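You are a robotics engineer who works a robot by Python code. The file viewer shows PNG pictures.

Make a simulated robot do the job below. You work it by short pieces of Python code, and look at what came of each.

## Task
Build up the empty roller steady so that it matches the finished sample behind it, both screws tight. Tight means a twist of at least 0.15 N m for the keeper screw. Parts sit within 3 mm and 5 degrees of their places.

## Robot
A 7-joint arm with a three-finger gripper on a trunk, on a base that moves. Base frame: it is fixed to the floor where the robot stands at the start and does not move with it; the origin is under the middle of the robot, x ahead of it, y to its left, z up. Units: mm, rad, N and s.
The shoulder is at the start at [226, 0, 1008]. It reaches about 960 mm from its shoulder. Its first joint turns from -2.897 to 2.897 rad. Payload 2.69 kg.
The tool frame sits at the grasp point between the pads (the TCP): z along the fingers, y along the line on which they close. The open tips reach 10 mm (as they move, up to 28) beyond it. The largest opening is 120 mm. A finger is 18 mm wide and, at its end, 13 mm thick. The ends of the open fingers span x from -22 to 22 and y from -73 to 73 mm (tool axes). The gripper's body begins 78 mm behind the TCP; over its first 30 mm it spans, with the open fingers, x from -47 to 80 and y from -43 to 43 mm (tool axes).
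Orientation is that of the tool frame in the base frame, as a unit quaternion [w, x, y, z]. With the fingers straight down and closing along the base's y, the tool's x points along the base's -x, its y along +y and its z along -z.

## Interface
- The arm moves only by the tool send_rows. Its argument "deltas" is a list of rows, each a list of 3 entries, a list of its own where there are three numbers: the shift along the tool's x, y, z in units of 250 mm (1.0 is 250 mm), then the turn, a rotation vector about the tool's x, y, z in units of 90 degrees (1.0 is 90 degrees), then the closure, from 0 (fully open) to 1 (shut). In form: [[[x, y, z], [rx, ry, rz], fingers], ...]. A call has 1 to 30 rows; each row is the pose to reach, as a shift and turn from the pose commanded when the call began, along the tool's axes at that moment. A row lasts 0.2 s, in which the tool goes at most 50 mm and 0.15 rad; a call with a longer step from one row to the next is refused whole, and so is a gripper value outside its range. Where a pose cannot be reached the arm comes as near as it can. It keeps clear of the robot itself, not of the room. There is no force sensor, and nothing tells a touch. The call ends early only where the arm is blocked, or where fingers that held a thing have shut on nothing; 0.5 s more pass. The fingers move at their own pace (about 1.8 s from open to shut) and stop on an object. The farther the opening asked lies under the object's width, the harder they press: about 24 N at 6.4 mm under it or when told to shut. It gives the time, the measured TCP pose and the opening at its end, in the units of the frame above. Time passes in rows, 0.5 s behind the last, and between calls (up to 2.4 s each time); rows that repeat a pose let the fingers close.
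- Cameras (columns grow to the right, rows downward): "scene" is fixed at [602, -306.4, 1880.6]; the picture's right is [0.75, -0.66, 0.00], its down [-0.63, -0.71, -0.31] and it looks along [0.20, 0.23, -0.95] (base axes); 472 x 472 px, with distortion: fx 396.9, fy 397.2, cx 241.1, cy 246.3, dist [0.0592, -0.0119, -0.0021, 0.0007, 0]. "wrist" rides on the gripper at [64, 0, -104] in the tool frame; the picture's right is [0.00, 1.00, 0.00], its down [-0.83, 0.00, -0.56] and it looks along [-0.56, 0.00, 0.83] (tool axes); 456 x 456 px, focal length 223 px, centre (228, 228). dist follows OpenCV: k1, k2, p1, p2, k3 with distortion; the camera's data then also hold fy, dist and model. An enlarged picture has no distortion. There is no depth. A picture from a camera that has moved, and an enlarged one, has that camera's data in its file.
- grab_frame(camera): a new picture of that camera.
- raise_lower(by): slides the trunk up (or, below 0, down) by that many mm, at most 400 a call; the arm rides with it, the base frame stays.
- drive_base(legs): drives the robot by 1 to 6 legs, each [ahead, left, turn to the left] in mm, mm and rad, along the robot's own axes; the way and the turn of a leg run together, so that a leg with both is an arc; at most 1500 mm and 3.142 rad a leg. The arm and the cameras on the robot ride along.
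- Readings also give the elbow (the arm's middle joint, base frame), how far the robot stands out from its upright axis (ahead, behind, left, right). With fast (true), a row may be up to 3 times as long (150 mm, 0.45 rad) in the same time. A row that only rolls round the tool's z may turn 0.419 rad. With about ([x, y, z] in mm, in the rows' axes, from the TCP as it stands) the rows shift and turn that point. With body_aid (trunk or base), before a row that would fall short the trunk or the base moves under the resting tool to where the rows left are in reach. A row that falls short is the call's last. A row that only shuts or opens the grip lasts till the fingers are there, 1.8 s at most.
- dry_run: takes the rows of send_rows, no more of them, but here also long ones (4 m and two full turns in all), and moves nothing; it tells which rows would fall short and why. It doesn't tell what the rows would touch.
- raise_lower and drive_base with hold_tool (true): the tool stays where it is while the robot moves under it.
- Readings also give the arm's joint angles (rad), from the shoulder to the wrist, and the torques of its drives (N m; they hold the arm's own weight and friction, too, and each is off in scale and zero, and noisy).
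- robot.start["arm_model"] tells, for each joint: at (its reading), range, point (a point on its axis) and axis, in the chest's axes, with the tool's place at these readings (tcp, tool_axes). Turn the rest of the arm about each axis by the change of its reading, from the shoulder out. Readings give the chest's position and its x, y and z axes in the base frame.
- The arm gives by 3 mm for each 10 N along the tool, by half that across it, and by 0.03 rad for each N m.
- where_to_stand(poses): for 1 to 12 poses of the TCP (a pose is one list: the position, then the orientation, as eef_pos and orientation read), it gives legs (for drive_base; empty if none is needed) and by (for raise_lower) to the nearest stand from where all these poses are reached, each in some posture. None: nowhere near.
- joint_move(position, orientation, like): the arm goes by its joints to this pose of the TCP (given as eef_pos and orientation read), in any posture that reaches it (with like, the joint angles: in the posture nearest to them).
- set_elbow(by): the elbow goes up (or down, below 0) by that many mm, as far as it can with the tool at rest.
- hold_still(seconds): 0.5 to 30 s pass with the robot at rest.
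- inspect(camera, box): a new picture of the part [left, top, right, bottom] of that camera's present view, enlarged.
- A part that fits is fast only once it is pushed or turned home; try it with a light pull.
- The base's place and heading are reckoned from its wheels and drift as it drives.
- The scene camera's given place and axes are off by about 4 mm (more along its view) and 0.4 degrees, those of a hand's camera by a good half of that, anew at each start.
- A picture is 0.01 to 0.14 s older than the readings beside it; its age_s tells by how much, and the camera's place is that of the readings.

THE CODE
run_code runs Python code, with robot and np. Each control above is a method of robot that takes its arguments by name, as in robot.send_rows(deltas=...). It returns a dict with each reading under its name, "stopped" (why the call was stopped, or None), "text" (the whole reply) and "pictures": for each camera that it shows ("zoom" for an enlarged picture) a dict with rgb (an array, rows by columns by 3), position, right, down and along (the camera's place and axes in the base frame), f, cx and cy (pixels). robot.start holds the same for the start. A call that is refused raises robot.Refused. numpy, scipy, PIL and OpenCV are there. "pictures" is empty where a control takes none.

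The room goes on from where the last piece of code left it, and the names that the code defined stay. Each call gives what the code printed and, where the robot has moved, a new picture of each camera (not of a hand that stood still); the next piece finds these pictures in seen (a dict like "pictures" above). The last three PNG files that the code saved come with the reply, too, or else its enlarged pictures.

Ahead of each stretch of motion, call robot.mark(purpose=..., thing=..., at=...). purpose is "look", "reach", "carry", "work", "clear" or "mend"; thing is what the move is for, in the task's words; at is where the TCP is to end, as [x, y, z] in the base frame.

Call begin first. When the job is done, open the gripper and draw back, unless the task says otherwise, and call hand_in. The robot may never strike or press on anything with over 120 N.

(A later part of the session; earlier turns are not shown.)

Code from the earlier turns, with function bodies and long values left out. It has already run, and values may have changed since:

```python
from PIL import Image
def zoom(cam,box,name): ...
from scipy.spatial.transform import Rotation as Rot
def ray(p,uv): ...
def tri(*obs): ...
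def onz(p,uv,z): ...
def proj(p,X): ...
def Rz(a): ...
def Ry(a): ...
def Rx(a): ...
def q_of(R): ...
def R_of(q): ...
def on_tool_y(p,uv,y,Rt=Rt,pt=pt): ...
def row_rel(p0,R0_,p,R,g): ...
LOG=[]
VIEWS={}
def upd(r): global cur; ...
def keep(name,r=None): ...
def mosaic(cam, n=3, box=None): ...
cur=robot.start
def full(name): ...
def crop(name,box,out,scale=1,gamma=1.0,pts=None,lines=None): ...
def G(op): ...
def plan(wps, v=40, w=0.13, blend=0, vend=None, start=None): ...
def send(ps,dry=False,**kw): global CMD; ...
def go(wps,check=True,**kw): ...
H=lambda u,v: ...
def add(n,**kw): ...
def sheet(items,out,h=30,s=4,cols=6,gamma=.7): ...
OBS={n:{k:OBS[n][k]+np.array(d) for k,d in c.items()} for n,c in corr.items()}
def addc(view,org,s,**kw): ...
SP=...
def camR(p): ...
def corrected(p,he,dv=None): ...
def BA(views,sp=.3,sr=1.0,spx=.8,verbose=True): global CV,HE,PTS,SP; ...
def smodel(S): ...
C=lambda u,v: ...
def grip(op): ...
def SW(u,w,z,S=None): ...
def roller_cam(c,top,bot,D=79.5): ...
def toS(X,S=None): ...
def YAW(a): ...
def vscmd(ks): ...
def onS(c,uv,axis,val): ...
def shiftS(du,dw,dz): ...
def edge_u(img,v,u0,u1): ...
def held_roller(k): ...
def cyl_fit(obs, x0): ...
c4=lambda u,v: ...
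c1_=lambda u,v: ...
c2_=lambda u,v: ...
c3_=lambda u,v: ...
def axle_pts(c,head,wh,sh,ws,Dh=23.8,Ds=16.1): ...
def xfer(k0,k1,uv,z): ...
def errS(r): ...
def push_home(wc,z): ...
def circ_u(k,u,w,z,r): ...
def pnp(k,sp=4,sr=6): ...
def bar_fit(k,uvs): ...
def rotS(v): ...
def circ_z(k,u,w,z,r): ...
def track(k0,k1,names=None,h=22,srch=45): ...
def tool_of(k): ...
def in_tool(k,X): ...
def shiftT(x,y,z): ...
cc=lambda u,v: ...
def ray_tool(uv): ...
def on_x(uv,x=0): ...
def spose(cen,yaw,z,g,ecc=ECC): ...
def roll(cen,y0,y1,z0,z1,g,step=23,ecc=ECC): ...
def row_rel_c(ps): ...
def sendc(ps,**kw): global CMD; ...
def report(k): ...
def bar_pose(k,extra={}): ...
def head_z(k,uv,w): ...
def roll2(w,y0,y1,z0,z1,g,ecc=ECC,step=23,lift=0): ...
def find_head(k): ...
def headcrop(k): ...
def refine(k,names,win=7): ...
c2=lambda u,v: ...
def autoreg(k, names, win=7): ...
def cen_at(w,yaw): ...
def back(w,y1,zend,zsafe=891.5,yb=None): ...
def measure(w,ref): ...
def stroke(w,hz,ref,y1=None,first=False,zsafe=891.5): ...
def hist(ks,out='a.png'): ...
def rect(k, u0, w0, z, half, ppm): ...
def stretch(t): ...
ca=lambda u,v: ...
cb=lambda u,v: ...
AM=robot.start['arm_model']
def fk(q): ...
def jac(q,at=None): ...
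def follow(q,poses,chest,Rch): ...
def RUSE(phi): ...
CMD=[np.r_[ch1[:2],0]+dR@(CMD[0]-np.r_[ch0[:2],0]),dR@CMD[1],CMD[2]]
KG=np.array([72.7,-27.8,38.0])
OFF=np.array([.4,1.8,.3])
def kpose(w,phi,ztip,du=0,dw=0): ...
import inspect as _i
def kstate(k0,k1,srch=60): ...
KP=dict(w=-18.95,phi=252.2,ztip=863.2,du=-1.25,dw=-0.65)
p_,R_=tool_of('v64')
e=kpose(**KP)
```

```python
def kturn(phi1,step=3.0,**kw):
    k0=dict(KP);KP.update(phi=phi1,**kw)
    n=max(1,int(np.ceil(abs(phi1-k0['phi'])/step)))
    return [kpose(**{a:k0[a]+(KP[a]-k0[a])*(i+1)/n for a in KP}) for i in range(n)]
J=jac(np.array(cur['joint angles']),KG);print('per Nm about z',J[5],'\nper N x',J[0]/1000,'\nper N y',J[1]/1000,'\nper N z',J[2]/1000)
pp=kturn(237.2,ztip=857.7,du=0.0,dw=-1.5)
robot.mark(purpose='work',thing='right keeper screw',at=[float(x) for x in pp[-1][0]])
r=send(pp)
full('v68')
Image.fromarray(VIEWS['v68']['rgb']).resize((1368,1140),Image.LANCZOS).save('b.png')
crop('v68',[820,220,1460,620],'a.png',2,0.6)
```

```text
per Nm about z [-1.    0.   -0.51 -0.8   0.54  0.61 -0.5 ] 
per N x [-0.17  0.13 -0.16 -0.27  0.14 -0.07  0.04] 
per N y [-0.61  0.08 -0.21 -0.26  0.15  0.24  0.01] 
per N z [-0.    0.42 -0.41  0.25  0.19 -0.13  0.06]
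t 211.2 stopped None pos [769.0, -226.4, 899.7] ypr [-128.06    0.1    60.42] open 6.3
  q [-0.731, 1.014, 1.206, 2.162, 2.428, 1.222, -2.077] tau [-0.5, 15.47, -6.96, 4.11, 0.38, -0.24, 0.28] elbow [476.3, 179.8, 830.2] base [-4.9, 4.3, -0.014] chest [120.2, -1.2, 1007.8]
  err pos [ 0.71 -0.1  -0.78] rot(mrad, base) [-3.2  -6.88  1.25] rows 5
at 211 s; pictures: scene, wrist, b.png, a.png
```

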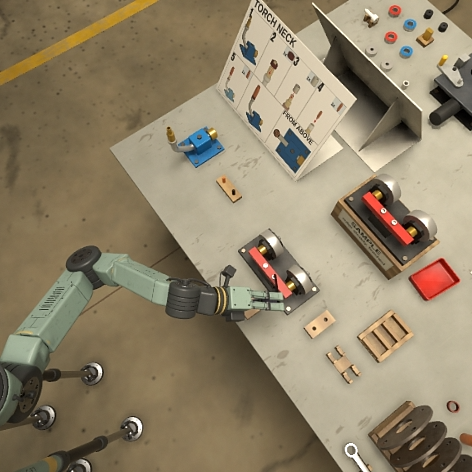

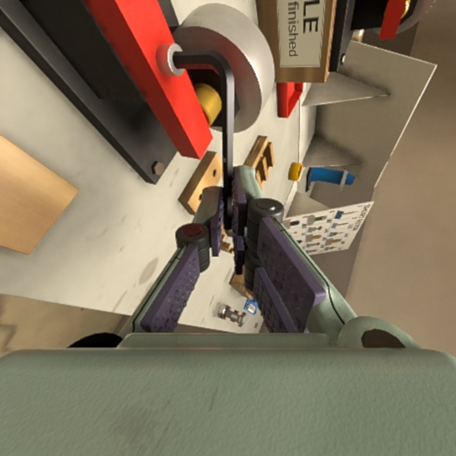

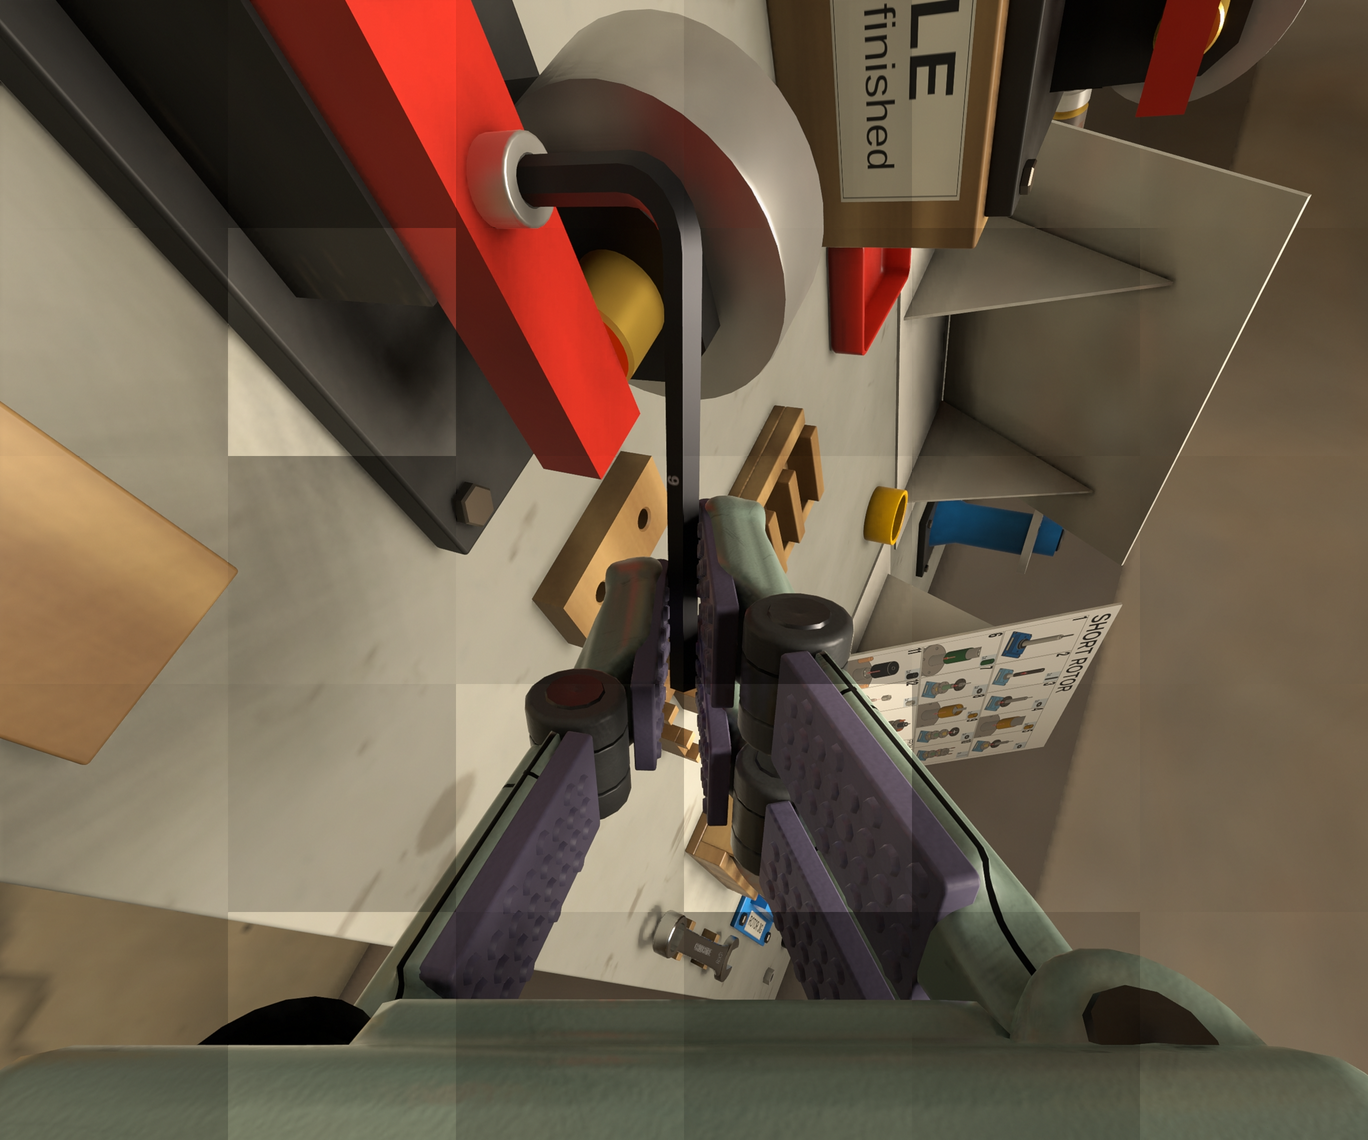

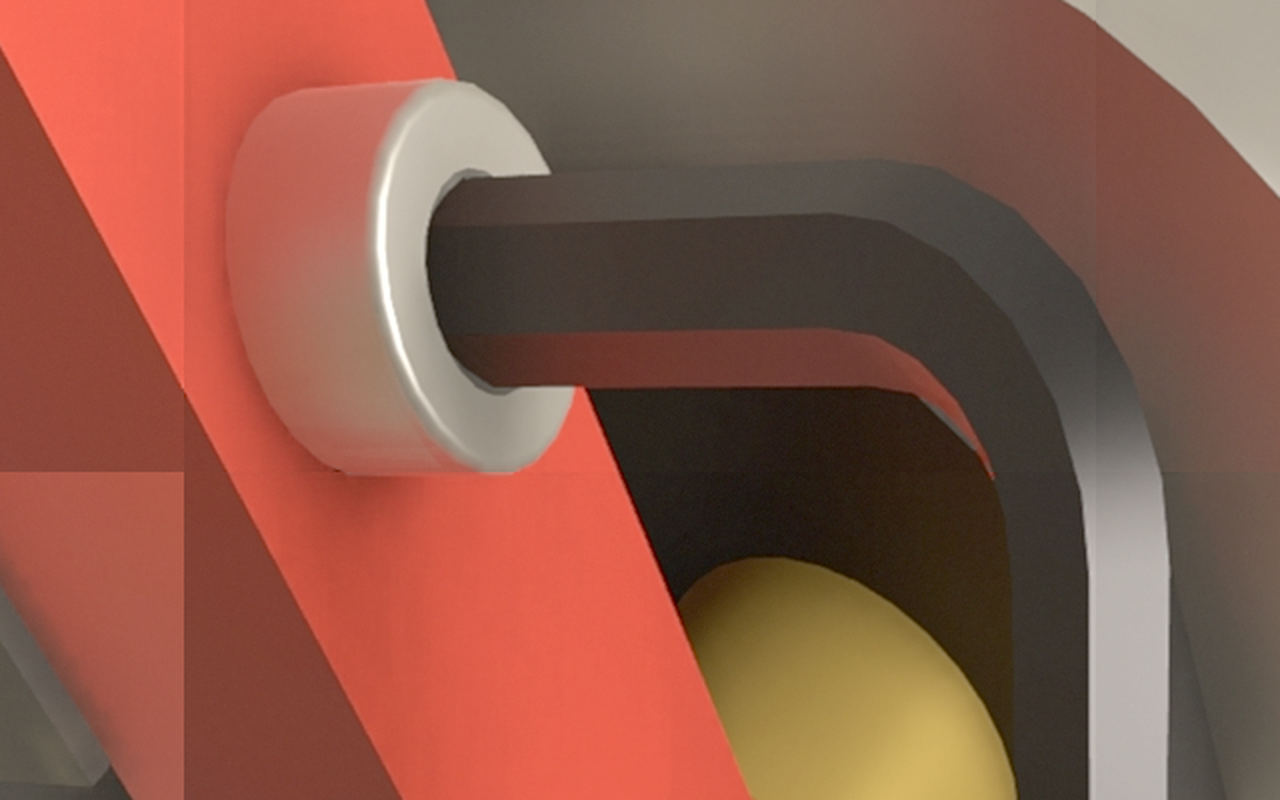

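```python
print(len(LOG),LOG[-1].keys())
for i,l in enumerate(LOG):
    print(i,l.get('time'),l.get('joint angles'),l.get('joint torques'),l.get('opening'))
a=VIEWS['v67']['rgb'][260:1420,900:1500];b=VIEWS['v68']['rgb'][260:1420,900:1500]
Image.fromarray((255*(np.hstack([a,b])/255)**.5).astype(np.uint8)).save('a.png')
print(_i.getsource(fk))
```

```text
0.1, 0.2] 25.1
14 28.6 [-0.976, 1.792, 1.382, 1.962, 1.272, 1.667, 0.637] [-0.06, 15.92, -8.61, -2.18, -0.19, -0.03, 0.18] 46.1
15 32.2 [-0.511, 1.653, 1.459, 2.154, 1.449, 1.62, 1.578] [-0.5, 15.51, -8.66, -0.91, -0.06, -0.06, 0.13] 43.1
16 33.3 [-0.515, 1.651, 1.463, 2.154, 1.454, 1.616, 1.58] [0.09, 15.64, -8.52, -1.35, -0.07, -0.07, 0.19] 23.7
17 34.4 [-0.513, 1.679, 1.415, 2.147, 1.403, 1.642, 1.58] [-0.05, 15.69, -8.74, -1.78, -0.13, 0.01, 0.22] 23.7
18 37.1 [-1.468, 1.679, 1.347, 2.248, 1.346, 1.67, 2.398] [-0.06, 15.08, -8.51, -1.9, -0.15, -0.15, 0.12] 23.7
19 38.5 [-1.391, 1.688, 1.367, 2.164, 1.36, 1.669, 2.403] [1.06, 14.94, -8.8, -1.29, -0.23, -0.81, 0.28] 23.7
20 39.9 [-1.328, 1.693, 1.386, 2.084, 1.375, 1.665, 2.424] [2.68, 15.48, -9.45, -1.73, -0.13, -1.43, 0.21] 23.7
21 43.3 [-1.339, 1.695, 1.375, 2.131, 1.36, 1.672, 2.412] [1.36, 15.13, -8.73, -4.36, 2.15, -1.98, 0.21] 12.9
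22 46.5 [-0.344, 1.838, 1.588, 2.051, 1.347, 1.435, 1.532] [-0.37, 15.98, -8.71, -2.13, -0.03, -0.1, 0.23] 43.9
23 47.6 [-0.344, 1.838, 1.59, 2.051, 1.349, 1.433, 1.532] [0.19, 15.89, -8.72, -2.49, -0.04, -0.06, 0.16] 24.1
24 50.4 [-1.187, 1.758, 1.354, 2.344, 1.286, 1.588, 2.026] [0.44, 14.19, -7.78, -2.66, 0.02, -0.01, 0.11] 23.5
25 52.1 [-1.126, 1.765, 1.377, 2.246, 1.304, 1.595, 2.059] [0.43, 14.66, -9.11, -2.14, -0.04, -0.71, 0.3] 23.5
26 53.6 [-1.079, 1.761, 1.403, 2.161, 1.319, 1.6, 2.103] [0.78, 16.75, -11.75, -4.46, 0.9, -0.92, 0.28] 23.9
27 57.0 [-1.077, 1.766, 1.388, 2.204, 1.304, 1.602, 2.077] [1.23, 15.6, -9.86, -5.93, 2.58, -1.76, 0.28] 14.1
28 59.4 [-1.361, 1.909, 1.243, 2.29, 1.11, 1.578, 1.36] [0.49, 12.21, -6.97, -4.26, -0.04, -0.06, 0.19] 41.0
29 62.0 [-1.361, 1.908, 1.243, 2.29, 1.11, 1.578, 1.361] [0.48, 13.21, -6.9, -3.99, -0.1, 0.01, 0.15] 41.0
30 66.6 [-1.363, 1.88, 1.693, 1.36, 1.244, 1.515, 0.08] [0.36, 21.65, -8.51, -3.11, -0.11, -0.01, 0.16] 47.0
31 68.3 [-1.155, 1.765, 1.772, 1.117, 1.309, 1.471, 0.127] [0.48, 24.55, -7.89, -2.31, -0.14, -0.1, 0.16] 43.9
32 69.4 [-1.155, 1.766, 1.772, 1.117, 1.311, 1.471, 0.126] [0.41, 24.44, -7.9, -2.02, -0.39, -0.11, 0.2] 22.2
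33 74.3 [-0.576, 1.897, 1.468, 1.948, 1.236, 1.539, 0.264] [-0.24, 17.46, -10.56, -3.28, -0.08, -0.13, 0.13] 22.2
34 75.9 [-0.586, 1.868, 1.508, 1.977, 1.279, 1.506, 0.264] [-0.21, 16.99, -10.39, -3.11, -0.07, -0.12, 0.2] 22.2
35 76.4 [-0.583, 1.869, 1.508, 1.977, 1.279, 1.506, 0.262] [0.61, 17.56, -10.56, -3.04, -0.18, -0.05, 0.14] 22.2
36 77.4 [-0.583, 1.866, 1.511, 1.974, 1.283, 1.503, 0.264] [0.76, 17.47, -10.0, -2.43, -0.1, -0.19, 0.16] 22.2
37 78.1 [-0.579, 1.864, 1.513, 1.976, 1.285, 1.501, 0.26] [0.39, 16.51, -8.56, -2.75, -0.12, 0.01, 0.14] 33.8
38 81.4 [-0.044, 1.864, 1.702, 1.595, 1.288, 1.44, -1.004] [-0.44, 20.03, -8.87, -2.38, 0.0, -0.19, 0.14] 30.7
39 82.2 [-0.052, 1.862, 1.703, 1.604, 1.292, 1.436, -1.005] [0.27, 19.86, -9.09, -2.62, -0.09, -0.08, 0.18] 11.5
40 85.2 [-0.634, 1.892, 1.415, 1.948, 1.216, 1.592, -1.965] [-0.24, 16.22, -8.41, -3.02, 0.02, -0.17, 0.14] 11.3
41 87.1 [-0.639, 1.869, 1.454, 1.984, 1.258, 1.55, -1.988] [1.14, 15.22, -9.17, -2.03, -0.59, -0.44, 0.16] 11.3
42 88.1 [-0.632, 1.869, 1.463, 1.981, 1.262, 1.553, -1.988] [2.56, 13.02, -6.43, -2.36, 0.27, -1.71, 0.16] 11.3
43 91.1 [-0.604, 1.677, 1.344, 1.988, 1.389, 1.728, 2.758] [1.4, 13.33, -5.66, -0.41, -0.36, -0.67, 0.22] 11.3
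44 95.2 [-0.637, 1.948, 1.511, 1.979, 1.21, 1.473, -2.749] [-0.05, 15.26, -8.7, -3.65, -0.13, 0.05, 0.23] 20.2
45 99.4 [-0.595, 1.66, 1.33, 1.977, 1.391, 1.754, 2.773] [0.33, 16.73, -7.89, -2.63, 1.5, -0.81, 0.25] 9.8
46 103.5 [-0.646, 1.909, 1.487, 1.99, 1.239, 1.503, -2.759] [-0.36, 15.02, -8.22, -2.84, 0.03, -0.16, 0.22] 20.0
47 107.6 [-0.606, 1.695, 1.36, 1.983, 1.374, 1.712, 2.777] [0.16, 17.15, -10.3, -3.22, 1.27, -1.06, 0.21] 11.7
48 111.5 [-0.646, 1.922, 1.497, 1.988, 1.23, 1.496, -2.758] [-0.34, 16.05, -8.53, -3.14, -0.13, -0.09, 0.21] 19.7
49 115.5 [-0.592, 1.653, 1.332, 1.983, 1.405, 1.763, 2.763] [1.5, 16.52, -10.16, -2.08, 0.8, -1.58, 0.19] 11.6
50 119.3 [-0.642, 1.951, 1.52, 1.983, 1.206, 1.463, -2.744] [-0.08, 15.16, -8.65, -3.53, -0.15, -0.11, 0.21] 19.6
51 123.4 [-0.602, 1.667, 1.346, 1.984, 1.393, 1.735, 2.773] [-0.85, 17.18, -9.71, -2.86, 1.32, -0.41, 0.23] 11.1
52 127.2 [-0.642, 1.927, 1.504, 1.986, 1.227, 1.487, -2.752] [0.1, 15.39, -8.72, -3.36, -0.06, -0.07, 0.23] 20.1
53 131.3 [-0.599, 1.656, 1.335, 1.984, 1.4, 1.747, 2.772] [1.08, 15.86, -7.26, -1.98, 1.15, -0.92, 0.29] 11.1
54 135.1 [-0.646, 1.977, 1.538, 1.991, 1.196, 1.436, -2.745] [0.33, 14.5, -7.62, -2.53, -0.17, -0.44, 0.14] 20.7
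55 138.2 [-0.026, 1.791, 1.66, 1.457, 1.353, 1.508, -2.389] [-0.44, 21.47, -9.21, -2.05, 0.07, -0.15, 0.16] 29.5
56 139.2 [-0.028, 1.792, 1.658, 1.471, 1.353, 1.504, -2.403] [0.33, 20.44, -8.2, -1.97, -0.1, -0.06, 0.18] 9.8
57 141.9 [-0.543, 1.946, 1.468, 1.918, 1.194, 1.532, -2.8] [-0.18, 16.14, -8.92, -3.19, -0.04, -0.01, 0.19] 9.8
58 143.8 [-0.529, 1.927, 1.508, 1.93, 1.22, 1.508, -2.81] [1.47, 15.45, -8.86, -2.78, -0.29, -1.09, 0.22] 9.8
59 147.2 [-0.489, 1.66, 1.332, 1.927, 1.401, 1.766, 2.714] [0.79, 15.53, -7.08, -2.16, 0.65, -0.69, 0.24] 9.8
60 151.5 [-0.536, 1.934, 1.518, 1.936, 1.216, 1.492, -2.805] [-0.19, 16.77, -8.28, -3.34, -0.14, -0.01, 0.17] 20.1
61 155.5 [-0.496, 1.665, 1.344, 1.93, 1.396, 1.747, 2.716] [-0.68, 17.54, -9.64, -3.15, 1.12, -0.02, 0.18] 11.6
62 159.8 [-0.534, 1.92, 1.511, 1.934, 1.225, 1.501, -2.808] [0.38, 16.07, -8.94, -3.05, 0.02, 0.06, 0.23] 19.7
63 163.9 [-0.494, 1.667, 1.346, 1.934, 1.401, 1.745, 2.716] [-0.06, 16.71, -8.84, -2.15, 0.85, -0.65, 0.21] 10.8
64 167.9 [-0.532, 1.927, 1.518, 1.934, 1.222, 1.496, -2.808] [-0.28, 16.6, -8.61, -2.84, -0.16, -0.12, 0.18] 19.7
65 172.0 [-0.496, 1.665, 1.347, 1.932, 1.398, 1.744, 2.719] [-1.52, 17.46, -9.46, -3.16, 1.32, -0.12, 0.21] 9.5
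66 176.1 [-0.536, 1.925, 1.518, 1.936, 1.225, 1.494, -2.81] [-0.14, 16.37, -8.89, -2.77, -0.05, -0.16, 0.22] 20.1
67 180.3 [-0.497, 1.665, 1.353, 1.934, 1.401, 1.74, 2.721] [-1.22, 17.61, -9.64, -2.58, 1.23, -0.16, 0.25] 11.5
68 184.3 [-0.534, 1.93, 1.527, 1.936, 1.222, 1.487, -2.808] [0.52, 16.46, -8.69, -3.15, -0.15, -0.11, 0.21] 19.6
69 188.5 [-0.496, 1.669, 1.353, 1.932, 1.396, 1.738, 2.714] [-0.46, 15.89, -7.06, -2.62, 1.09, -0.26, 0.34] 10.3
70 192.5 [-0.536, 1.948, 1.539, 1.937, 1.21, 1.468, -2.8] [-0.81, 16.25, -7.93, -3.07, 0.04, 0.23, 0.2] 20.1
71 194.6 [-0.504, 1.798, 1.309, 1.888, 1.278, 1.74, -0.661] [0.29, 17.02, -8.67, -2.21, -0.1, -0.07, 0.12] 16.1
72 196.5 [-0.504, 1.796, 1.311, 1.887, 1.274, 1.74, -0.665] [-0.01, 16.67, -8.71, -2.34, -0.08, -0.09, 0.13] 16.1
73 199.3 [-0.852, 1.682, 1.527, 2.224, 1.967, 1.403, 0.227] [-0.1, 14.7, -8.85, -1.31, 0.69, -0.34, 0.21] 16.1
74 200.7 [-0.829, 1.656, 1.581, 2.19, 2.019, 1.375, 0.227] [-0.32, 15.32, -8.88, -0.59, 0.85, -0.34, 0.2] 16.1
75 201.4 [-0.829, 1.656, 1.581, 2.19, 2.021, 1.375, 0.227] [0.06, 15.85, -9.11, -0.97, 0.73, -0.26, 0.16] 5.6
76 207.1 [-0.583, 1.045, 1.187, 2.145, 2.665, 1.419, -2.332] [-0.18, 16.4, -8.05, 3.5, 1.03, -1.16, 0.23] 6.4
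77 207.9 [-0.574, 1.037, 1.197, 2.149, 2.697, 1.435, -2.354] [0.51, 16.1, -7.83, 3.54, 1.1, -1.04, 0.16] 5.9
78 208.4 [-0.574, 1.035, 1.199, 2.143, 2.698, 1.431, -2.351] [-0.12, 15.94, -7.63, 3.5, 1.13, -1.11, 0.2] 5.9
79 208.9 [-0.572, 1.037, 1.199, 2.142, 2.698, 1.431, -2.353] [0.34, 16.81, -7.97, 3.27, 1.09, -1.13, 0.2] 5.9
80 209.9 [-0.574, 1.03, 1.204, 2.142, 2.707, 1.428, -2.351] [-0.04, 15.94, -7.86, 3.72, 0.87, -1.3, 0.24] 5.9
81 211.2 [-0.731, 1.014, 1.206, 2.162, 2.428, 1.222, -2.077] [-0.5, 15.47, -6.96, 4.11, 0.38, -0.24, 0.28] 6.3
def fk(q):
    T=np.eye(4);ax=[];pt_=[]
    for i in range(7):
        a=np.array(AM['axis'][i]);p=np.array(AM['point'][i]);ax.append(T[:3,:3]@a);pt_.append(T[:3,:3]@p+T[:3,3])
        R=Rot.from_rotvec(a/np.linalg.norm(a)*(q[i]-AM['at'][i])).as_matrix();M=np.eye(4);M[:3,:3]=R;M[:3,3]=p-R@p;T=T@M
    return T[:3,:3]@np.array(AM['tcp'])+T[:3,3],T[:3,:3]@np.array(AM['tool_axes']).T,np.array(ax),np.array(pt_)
at 211 s; pictures: a.png
```

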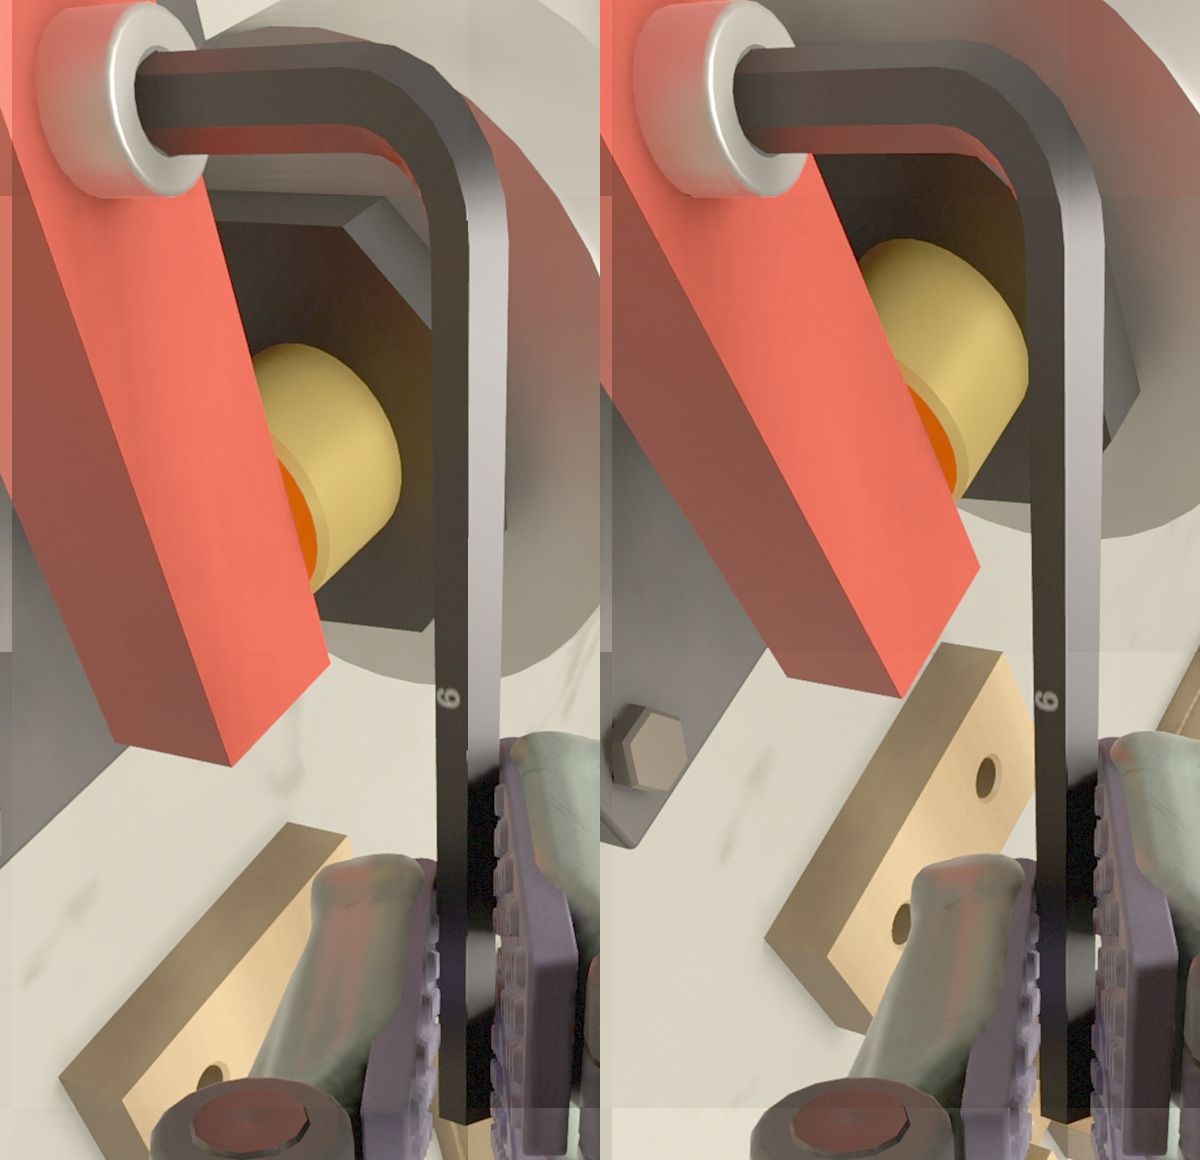

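```python
for i,l in enumerate(LOG[:14]): print(i,l.get('time'),l.get('joint angles'),l.get('joint torques'),l.get('opening'))
def frames(q):
    T=np.eye(4);ax=[];pt_=[];Ts=[]
    for i in range(7):
        a=np.array(AM['axis'][i]);p=np.array(AM['point'][i]);ax.append(T[:3,:3]@a);pt_.append(T[:3,:3]@p+T[:3,3])
        R=Rot.from_rotvec(a/np.linalg.norm(a)*(q[i]-AM['at'][i])).as_matrix();M=np.eye(4);M[:3,:3]=R;M[:3,3]=p-R@p;T=T@M;Ts.append(T)
    return np.array(ax),np.array(pt_),Ts
def greg(q):
    ax,pp,Ts=frames(q);Y=np.zeros((7,28));z=np.array([0,0,1.])
    for l in range(7):
        for c in range(3):
            for j in range(l+1): Y[j,3*l+c]=np.cross(ax[j],Ts[l][:3,c])@z
    Y[:,21:]=np.eye(7);return Y
free=[0,1,2,3,14,15,17,18,22,24,28,29,30,31,33,34,35,38,40,44,46,48,50,52,55,57,60,62,64,66,68,71,72,73,74,76,77,78,79]
sg=np.array([.35,.45,.35,.3,.08,.07,.04])
A=np.vstack([greg(LOG[i]['joint angles'])/sg[:,None] for i in free]+[np.eye(28)/np.array([10]*12+[.5]*3+[2]*6+[1]*7)]);b=np.concatenate([np.array(LOG[i]['joint torques'])/sg for i in free]+[np.zeros(28)])
GP=np.linalg.lstsq(A,b,rcond=None)[0]
resid=lambda l:np.array(l['joint torques'])-greg(l['joint angles'])@GP
print('rms',np.array([resid(LOG[i]) for i in free]).std(0))
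def wrench(l):
    rr=resid(l);J=jac(np.array(l['joint angles']),KG).copy();J[:3]/=1000
    A=np.vstack([J.T/sg[:,None],np.diag(1/np.array([8,8,8,.08,.08,2]))]);b=np.concatenate([rr/sg,np.zeros(6)])
    w=np.linalg.lstsq(A,b,rcond=None)[0];sd=np.sqrt(np.diag(np.linalg.inv(A.T@A)))
    print('res',rr,'applied F',w[:3],'M',w[3:],'sd Mz',sd[5].round(2))
    return w
for i in range(76,82): wrench(LOG[i])
```

```text
0 2.3 [-1.262, 1.81, 0.941, 2.086, 1.014, 1.962, 2.126] [-0.2, 13.87, -7.06, -3.64, -0.02, -0.1, 0.2] 119.7
1 4.1 [-0.785, 1.981, 1.264, 1.885, 1.079, 1.716, 1.236] [-0.13, 14.46, -8.09, -3.85, -0.05, -0.07, 0.15] 89.5
2 6.2 [-0.272, 1.958, 1.571, 1.48, 1.183, 1.604, 0.436] [0.86, 19.84, -8.17, -3.69, -0.19, 0.02, 0.16] 53.9
3 8.5 [-0.291, 1.897, 1.623, 1.562, 1.241, 1.525, 0.403] [0.04, 20.04, -9.02, -3.05, -0.1, -0.09, 0.22] 25.1
4 11.9 [-1.072, 1.902, 1.26, 1.848, 1.159, 1.763, 0.791] [-0.19, 18.49, -11.87, -4.69, -0.19, -0.03, 0.2] 25.1
5 13.4 [-1.197, 1.838, 1.281, 1.827, 1.23, 1.775, 0.955] [0.29, 19.78, -11.83, -3.55, -0.17, -0.01, 0.15] 25.1
6 14.6 [-1.204, 1.817, 1.304, 1.848, 1.257, 1.752, 0.953] [-0.29, 19.23, -11.98, -3.4, -0.17, 0.07, 0.15] 25.1
7 16.3 [-1.215, 1.759, 1.375, 1.899, 1.328, 1.689, 0.941] [0.19, 16.95, -8.85, -2.23, -0.16, -0.01, 0.18] 46.0
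8 20.4 [-0.18, 1.806, 1.592, 1.267, 1.34, 1.621, 0.567] [0.51, 22.33, -8.44, -1.69, -0.34, 0.13, 0.17] 25.1
9 23.2 [-0.976, 1.871, 1.272, 1.901, 1.183, 1.742, 0.654] [0.54, 18.51, -11.38, -4.47, -0.15, 0.03, 0.2] 25.1
10 24.5 [-0.972, 1.864, 1.283, 1.895, 1.189, 1.74, 0.66] [-0.45, 11.66, -2.99, -0.95, -0.32, 0.12, 0.15] 25.1
11 25.4 [-0.967, 1.871, 1.278, 1.876, 1.169, 1.758, 0.667] [-0.23, 18.59, -11.57, -4.08, -0.1, -0.04, 0.16] 25.1
12 26.6 [-0.969, 1.857, 1.293, 1.894, 1.185, 1.742, 0.66] [0.0, 18.2, -11.57, -3.95, -0.17, -0.02, 0.24] 25.1
13 27.9 [-0.976, 1.794, 1.381, 1.958, 1.271, 1.669, 0.639] [0.35, 18.18, -11.16, -2.86, -0.46, 0.1, 0.2] 25.1
rms [0.34 0.5  0.51 0.22 0.06 0.06 0.04]
res [-0.2   0.07  0.   -0.04 -0.02 -0.03  0.04] applied F [ 0.23  0.21 -0.08] M [-0.01  0.   -0.1 ] sd Mz 0.13
res [ 0.49 -0.15  0.18 -0.08  0.02  0.07 -0.03] applied F [-0.09 -0.35 -0.15] M [ 0.05 -0.01  0.13] sd Mz 0.13
res [-0.14 -0.33  0.39 -0.17  0.06  0.    0.01] applied F [ 0.7  -0.08 -0.49] M [ 0.02 -0.02  0.02] sd Mz 0.13
res [ 0.32  0.52  0.07 -0.39  0.02 -0.02  0.01] applied F [ 0.7  -0.34 -0.26] M [0.03 0.01 0.05] sd Mz 0.13
res [-0.06 -0.3   0.15 -0.01 -0.2  -0.19  0.05] applied F [ 0.57 -0.21 -0.54] M [-0.04  0.01 -0.21] sd Mz 0.13
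res [-0.52  0.03  1.08  0.43 -0.33  1.08  0.09] applied F [-3.94  3.63 -1.11] M [ 0.11 -0.05 -0.46] sd Mz 0.13
at 211 s; pictures: none, as the robot has not moved
```

```python
g_=robot.grab_frame(camera='wrist');print(g_.keys(),g_.get('joint torques'),g_.get('time'))
k='v68'
add('blkNRb',v68=(296,296));add('blkNRt',v68=(432.5,306.5));add('boltNR',v68=(478.5,505));add('sbNL',v68=(563,610));add('sbFL',v68=(651,457));add('kbFR2',v68=(237.5,571));add('kbNR',v68=(89,765));add('R1ot',v68=(703,355))
OBS['R1ot'].pop('v68')
sheet([(n,k) for n in OBS if k in OBS[n]],'b.png')
addc(k,(820,220),2,head2=(488,282))
pnp(k);p_,R_=tool_of(k);RS_=Rz(-SP['yaw'])@R_
print('tip',toS(p_+R_@KG),'phi',np.degrees(np.arctan2(-RS_[1,0],-RS_[0,0]))%360)
im=rect(k,0,-18.95,862.4,9,50);Image.fromarray((255*(stretch(im)/255)**.5).astype(np.uint8)).save('a.png')
```

```text
dict_keys(['stopped', 'text', 'taken', 'pictures']) None None
v68 pnp rms 2.05 dv [-2.59  1.   -1.15  6.93  4.44  2.09] worst [('sbNL', array([-0.7, -5.3])), ('kbNR', array([-3.4, -0. ])), ('blkNRb', array([1.2, 3.1]))]
   cam vs cmd [  67.51   -0.79 -104.29] [  4.34 999.91 -12.75] [-552.52   13.03  833.4 ]
tip [  1.52 -20.06 858.12] phi 237.63517581139422
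at 211 s; pictures: b.png, a.png
```

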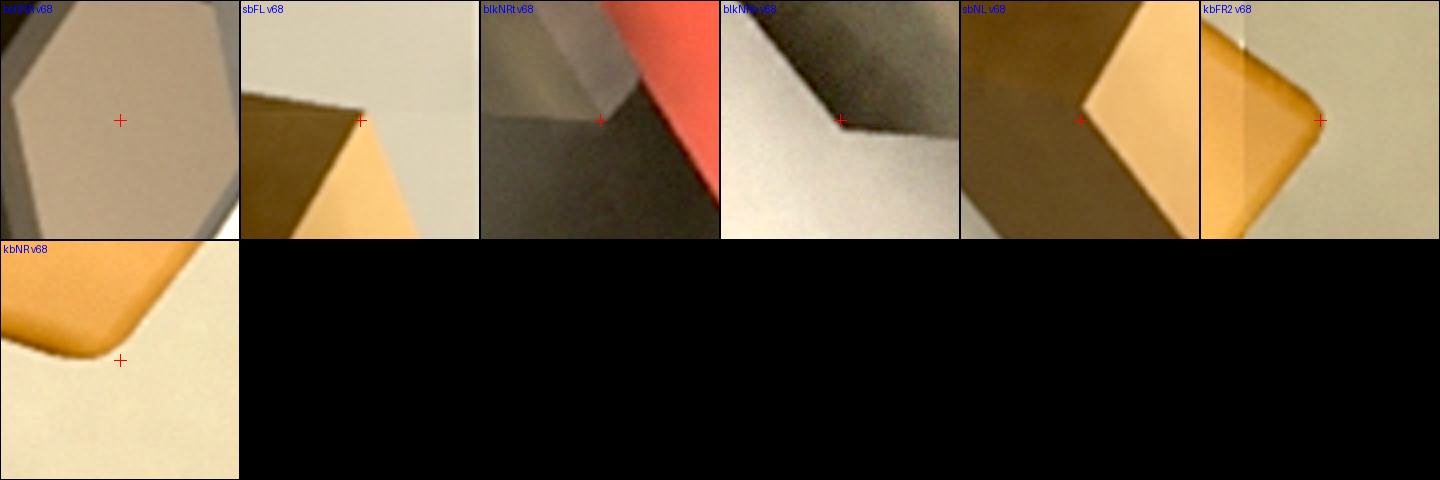

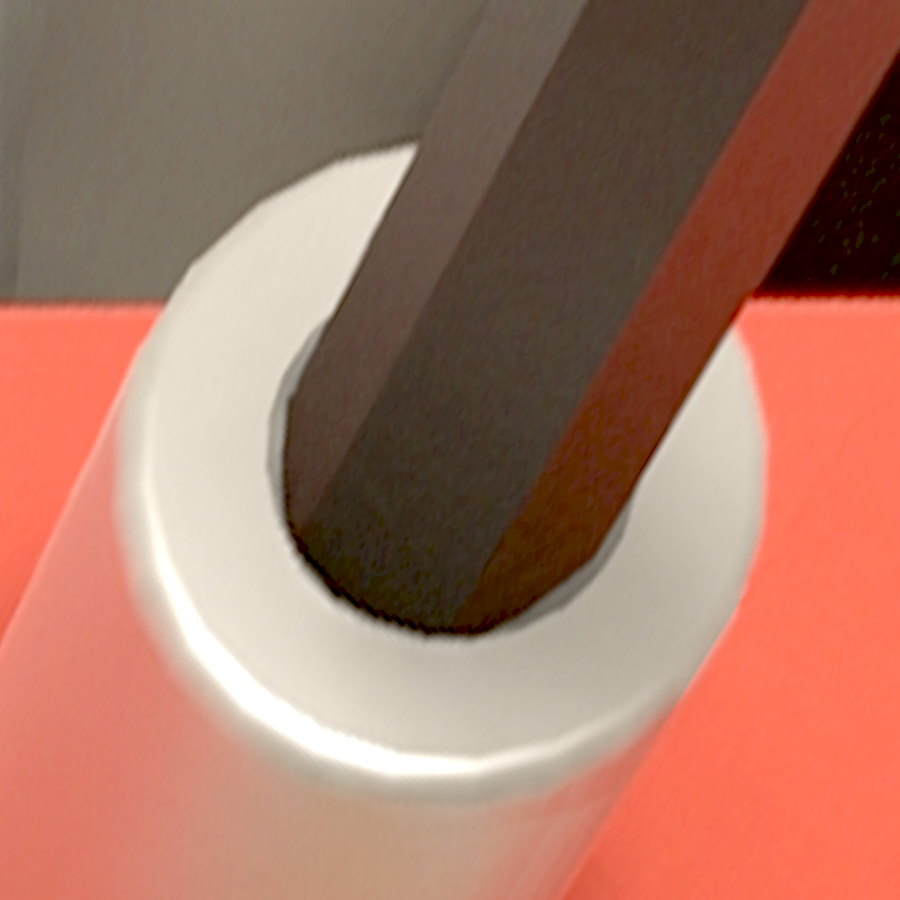

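```python
OBS['sbFL']['v68']+=[1,-2.5];OBS['blkNRt']['v68']+=[1,0.5];OBS['blkNRb']['v68']+=[.5,2];OBS['sbNL']['v68']+=[.5,-3.5];OBS['boltNR']['v68']+=[1,0];OBS['kbNR'].pop('v68')
pnp('v68');p_,R_=tool_of('v68');print(toS(p_+R_@KG))
pp=kturn(234.7,step=1.3)
robot.mark(purpose='work',thing='right keeper screw',at=[float(x) for x in pp[-1][0]])
r=send(pp);wrench(LOG[-1])
kstate('v68','v69')
k='v69'
crop(k,[820,220,1460,620],'b.png',2,0.6)
im=rect(k,0,-18.95,862.4,9,50);Image.fromarray((255*(stretch(im)/255)**.5).astype(np.uint8)).save('a.png')
```

```text
v68 pnp rms 0.96 dv [-2.38  0.36 -0.81  5.22  3.39 -1.07] worst [('boltNR', array([-0.4,  2.5])), ('sbNL', array([-0.7, -1.8])), ('blkNRt', array([ 0.1, -1.3]))]
   cam vs cmd [  67.86   -0.58 -103.65] [  6.4  999.93 -10.13] [-553.95   11.98  832.47]
[  1.9  -20.25 857.68]
t 211.9 stopped None pos [767.3, -224.3, 899.9] ypr [-130.45    0.06   60.33] open 5.9
  q [-0.752, 1.012, 1.203, 2.159, 2.37, 1.196, -2.021] tau [-0.88, 14.24, -6.39, 4.24, -0.31, -0.16, 0.2] elbow [472.4, 187.3, 828.3] base [-4.9, 4.4, -0.014] chest [120.3, -1.3, 1007.8]
  err pos [ 0.94 -0.65 -0.58] rot(mrad, base) [-2.93 -5.16  3.15] rows 2
res [-0.9  -1.13  1.64  0.57 -0.94  1.19  0.01] applied F [-5.03  3.92 -2.31] M [ 0.   -0.01 -0.77] sd Mz 0.13
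v69 pnp rms 0.85 dv [-1.54 -0.87 -0.27  2.84  2.05  1.1 ] worst [('boltNR', array([1.1, 1.8])), ('sbNL', array([-1. , -1.3])), ('blkNRb', array([0.4, 0.7]))]
   cam vs cmd [  67.68   -0.82 -103.8 ] [  5.45 999.94  -9.33] [-554.14   10.79  832.35]
tip [  1.62 -20.31 857.46] bend [  1.25 -20.08 889.63] phi 235.06958245759694
at 212 s; pictures: scene, wrist, b.png, a.png
```

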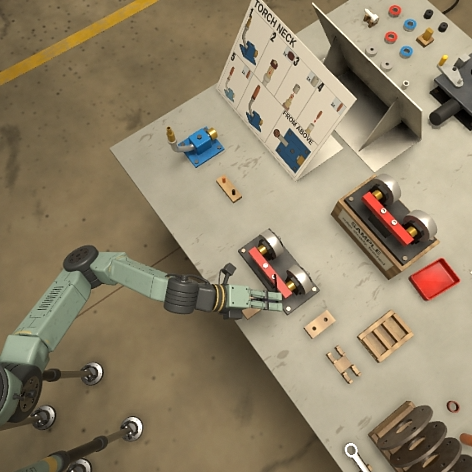

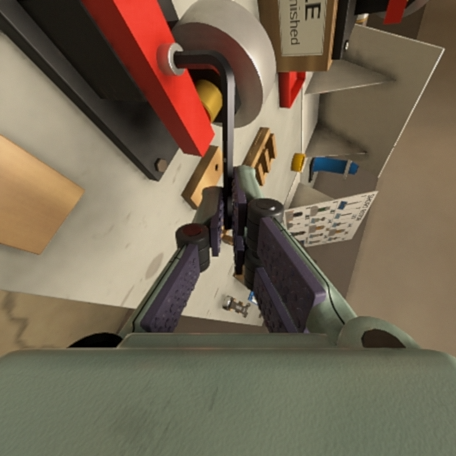

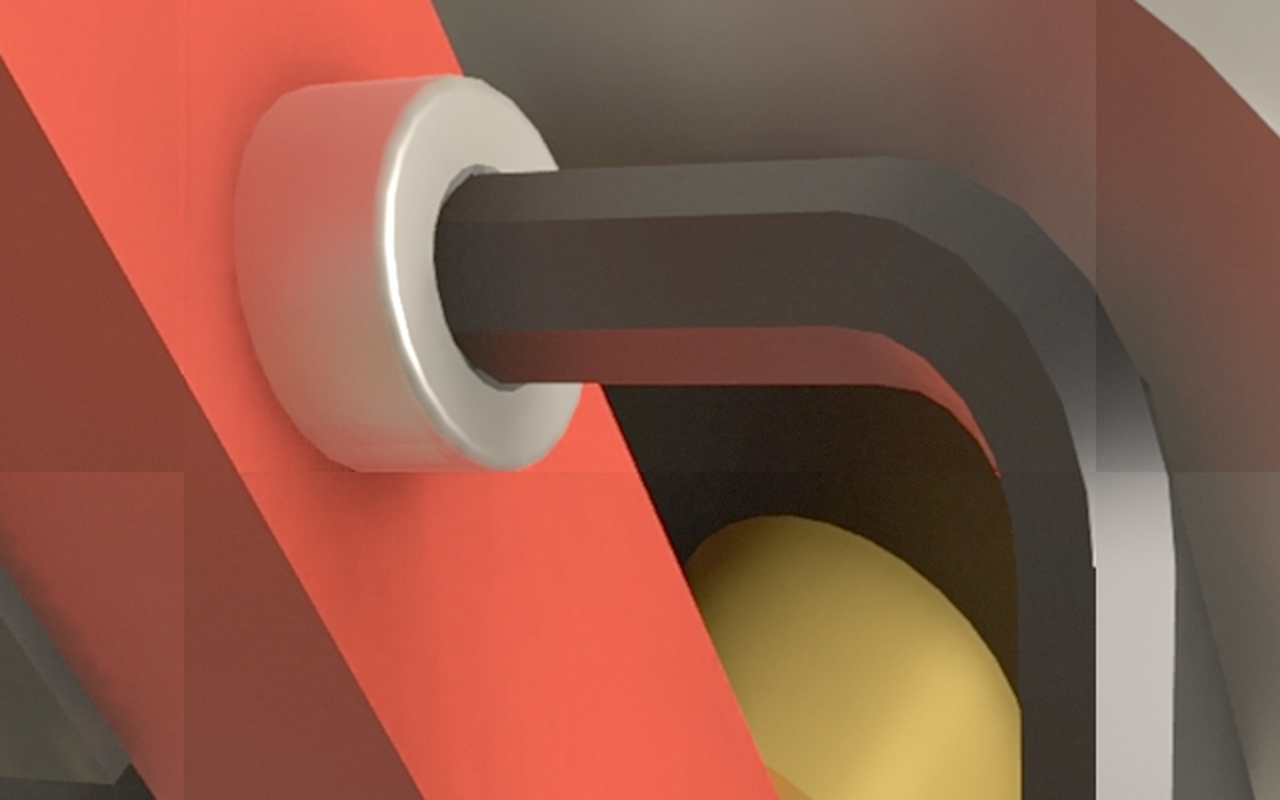

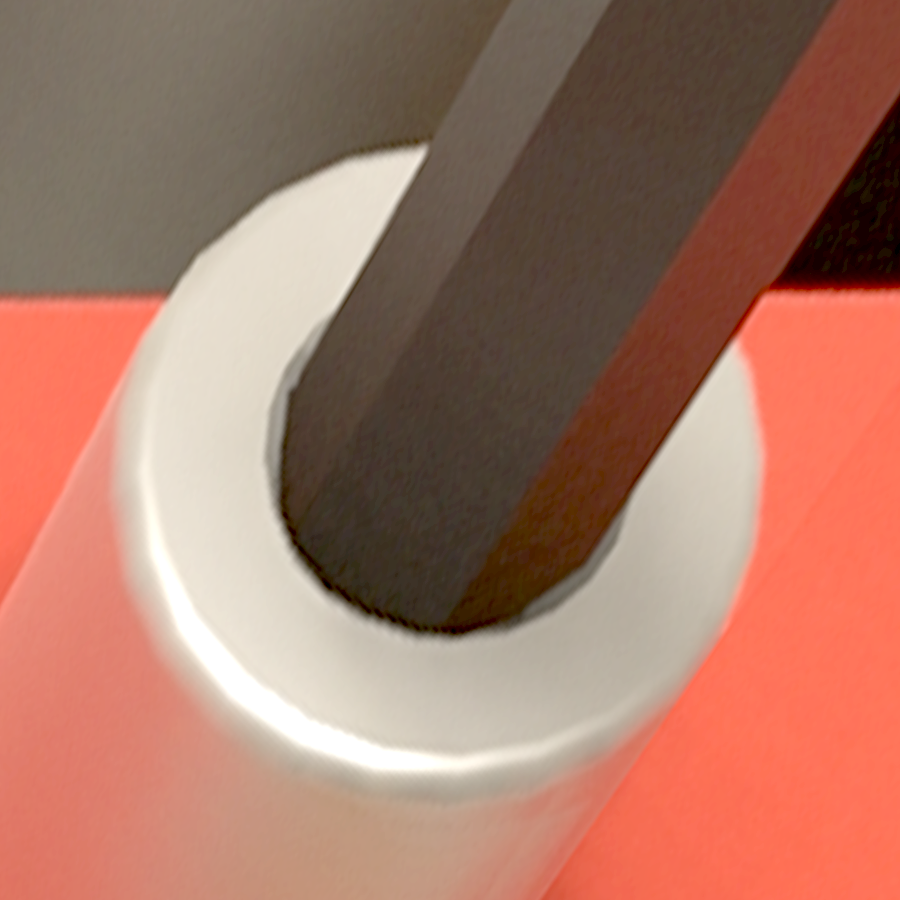

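```python
w1=kpose(-18.95,239.5,858.2,du=-0.3,dw=-1.2)+(3,)
w2=kpose(-18.95,239.5,871,du=-0.3,dw=-1.2)+(5,)
KP=dict(w=19.0,phi=233.6,ztip=865.5,du=-0.2,dw=-1.2)
w3=kpose(**{**KP,'ztip':871})+(14,)
w4=kpose(**KP)+(4,)
ps=plan([w1,w2,w3,w4],blend=4)
for p in ps: print(np.round(toS(p[0]+p[1]@KG)+OFF,1))
t=robot.dry_run(deltas=[row_rel(CMD[0],CMD[1],*x) for x in ps+[kpose(19,225,857.7),kpose(19,218,857.7),kpose(19,210,857.7)]])['text'];print(t)
assert 'every row is in reach' in t
robot.mark(purpose='carry',thing='hex key to the left keeper screw',at=[float(x) for x in w4[0]])
r=send(ps);wrench(LOG[-1])
full('v70')
Image.fromarray(VIEWS['v70']['rgb']).resize((1368,1140),Image.LANCZOS).save('b.png')
crop('v70',[820,220,1460,620],'a.png',2,0.6)
```

```text
[ -0.  -20.3 857.8]
[ -0.3 -20.1 858.2]
[ -0.4 -20.  860.3]
[ -0.3 -20.2 864.7]
[ -0.3 -19.8 869. ]
[ -0.2 -12.8 871. ]
[ -0.2  -1.5 871. ]
[ -0.2   9.7 871. ]
[ -0.2  17.4 869.7]
[ -0.2  17.8 867. ]
[ -0.2  17.8 865.5]
every row is in reach
t 214.4 stopped None pos [769.8, -183.6, 906.1] ypr [-131.52    0.27   60.28] open 6.8
  q [-0.848, 1.012, 1.18, 2.168, 2.255, 1.18, -1.916] tau [0.24, 15.61, -8.13, 3.3, 0.43, -1.44, 0.16] elbow [452.8, 209.0, 827.5] base [-5.0, 4.4, -0.014] chest [120.2, -1.1, 1008.3]
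  err pos [ 0.9   0.75 -2.18] rot(mrad, base) [ 0.24 -6.76  3.72] rows 11
res [ 0.22  0.37 -0.21 -0.19 -0.06 -0.05 -0.03] applied F [ 0.15 -0.26  0.03] M [-0.01  0.03  0.03] sd Mz 0.13
at 214 s; pictures: scene, wrist, b.png, a.png
```

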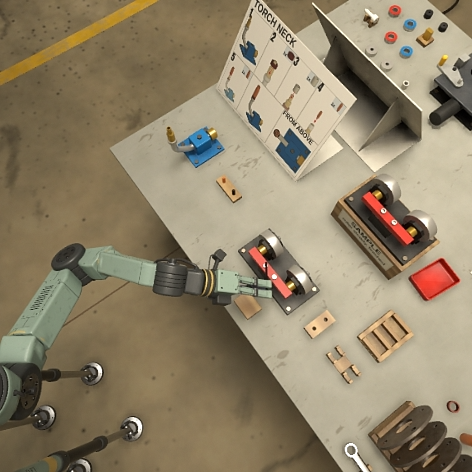

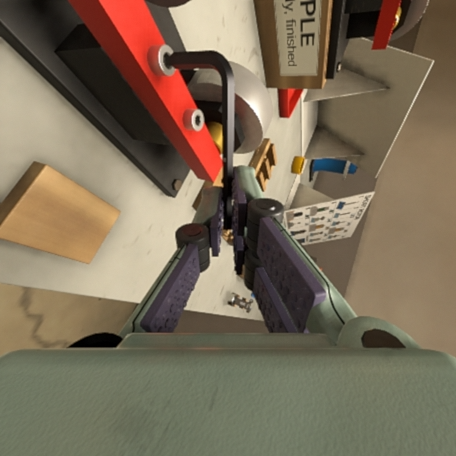

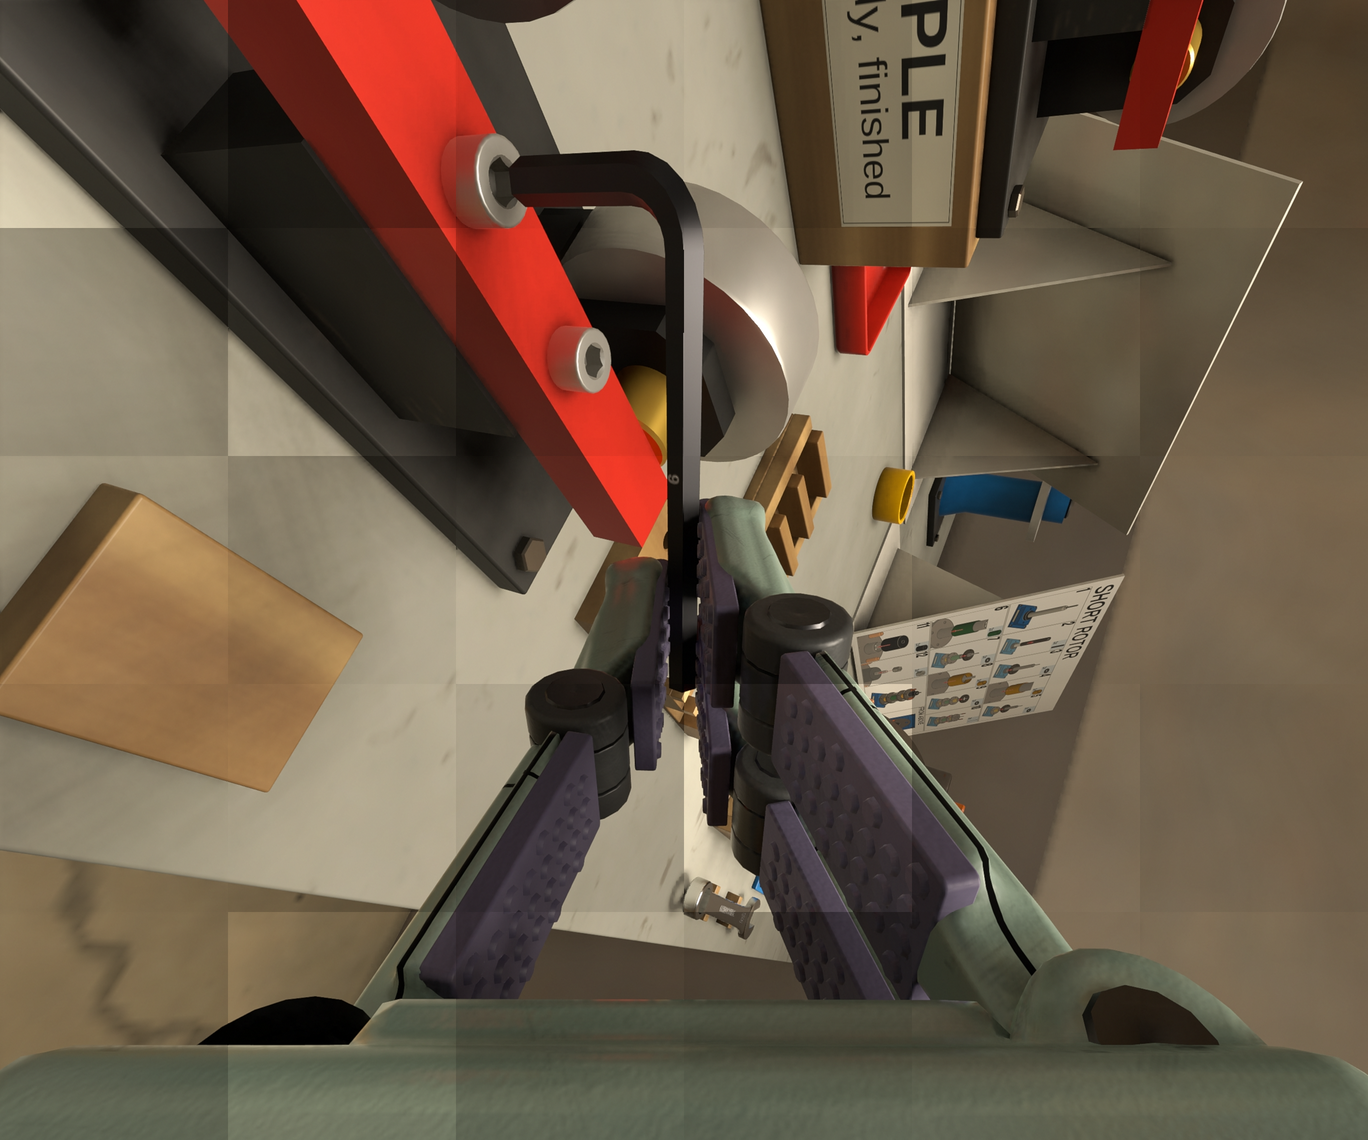

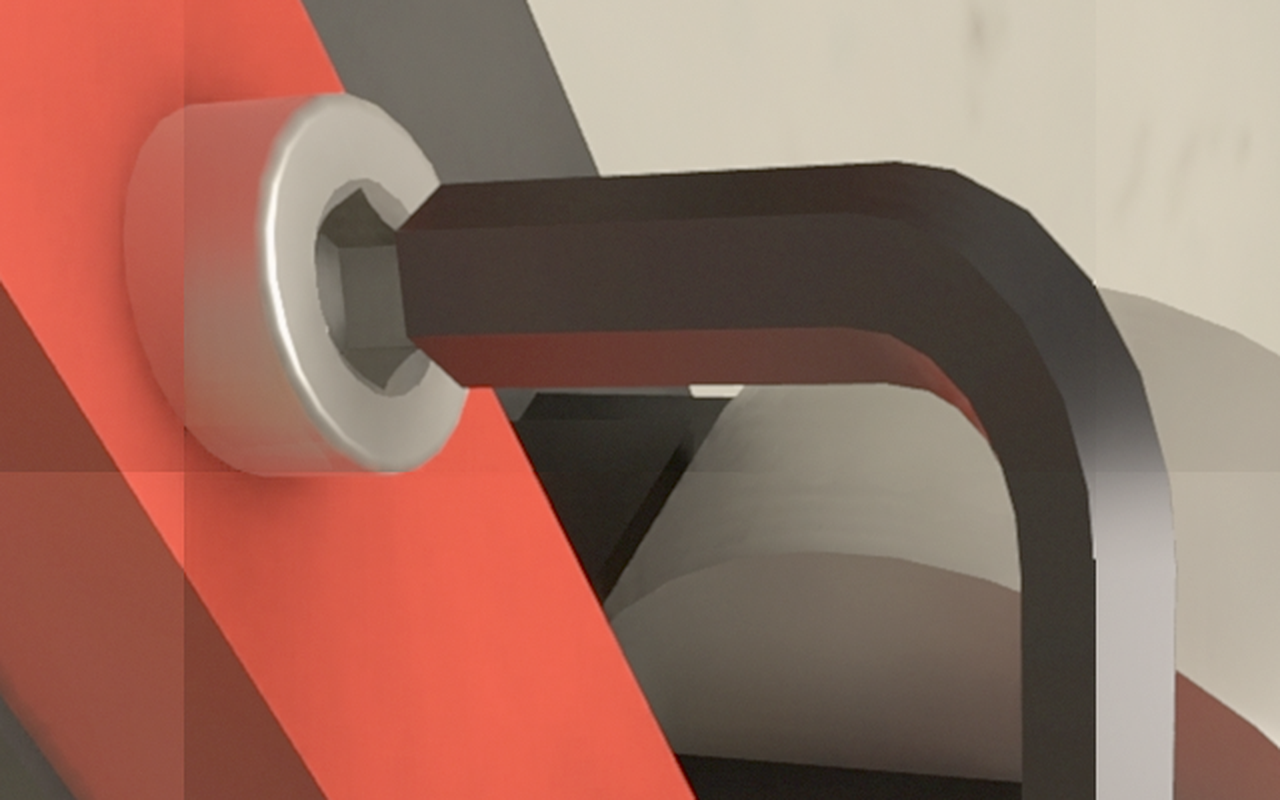

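```python
k='v70'
add('blkNLb',v70=(163,154));add('blkNLt',v70=(297,140));add('blkFLb',v70=(233,73));add('blkNRb',v70=(400,418));add('boltNR',v70=(534,555));add('head2',v70=(594,359.5));add('kbFR2',v70=(362,635))
addc(k,(820,220),2,head1=(374,287))
sheet([(n,k) for n in OBS if k in OBS[n]],'b.png',h=36,s=4,cols=4)
```

```text
at 214 s; pictures: b.png
```

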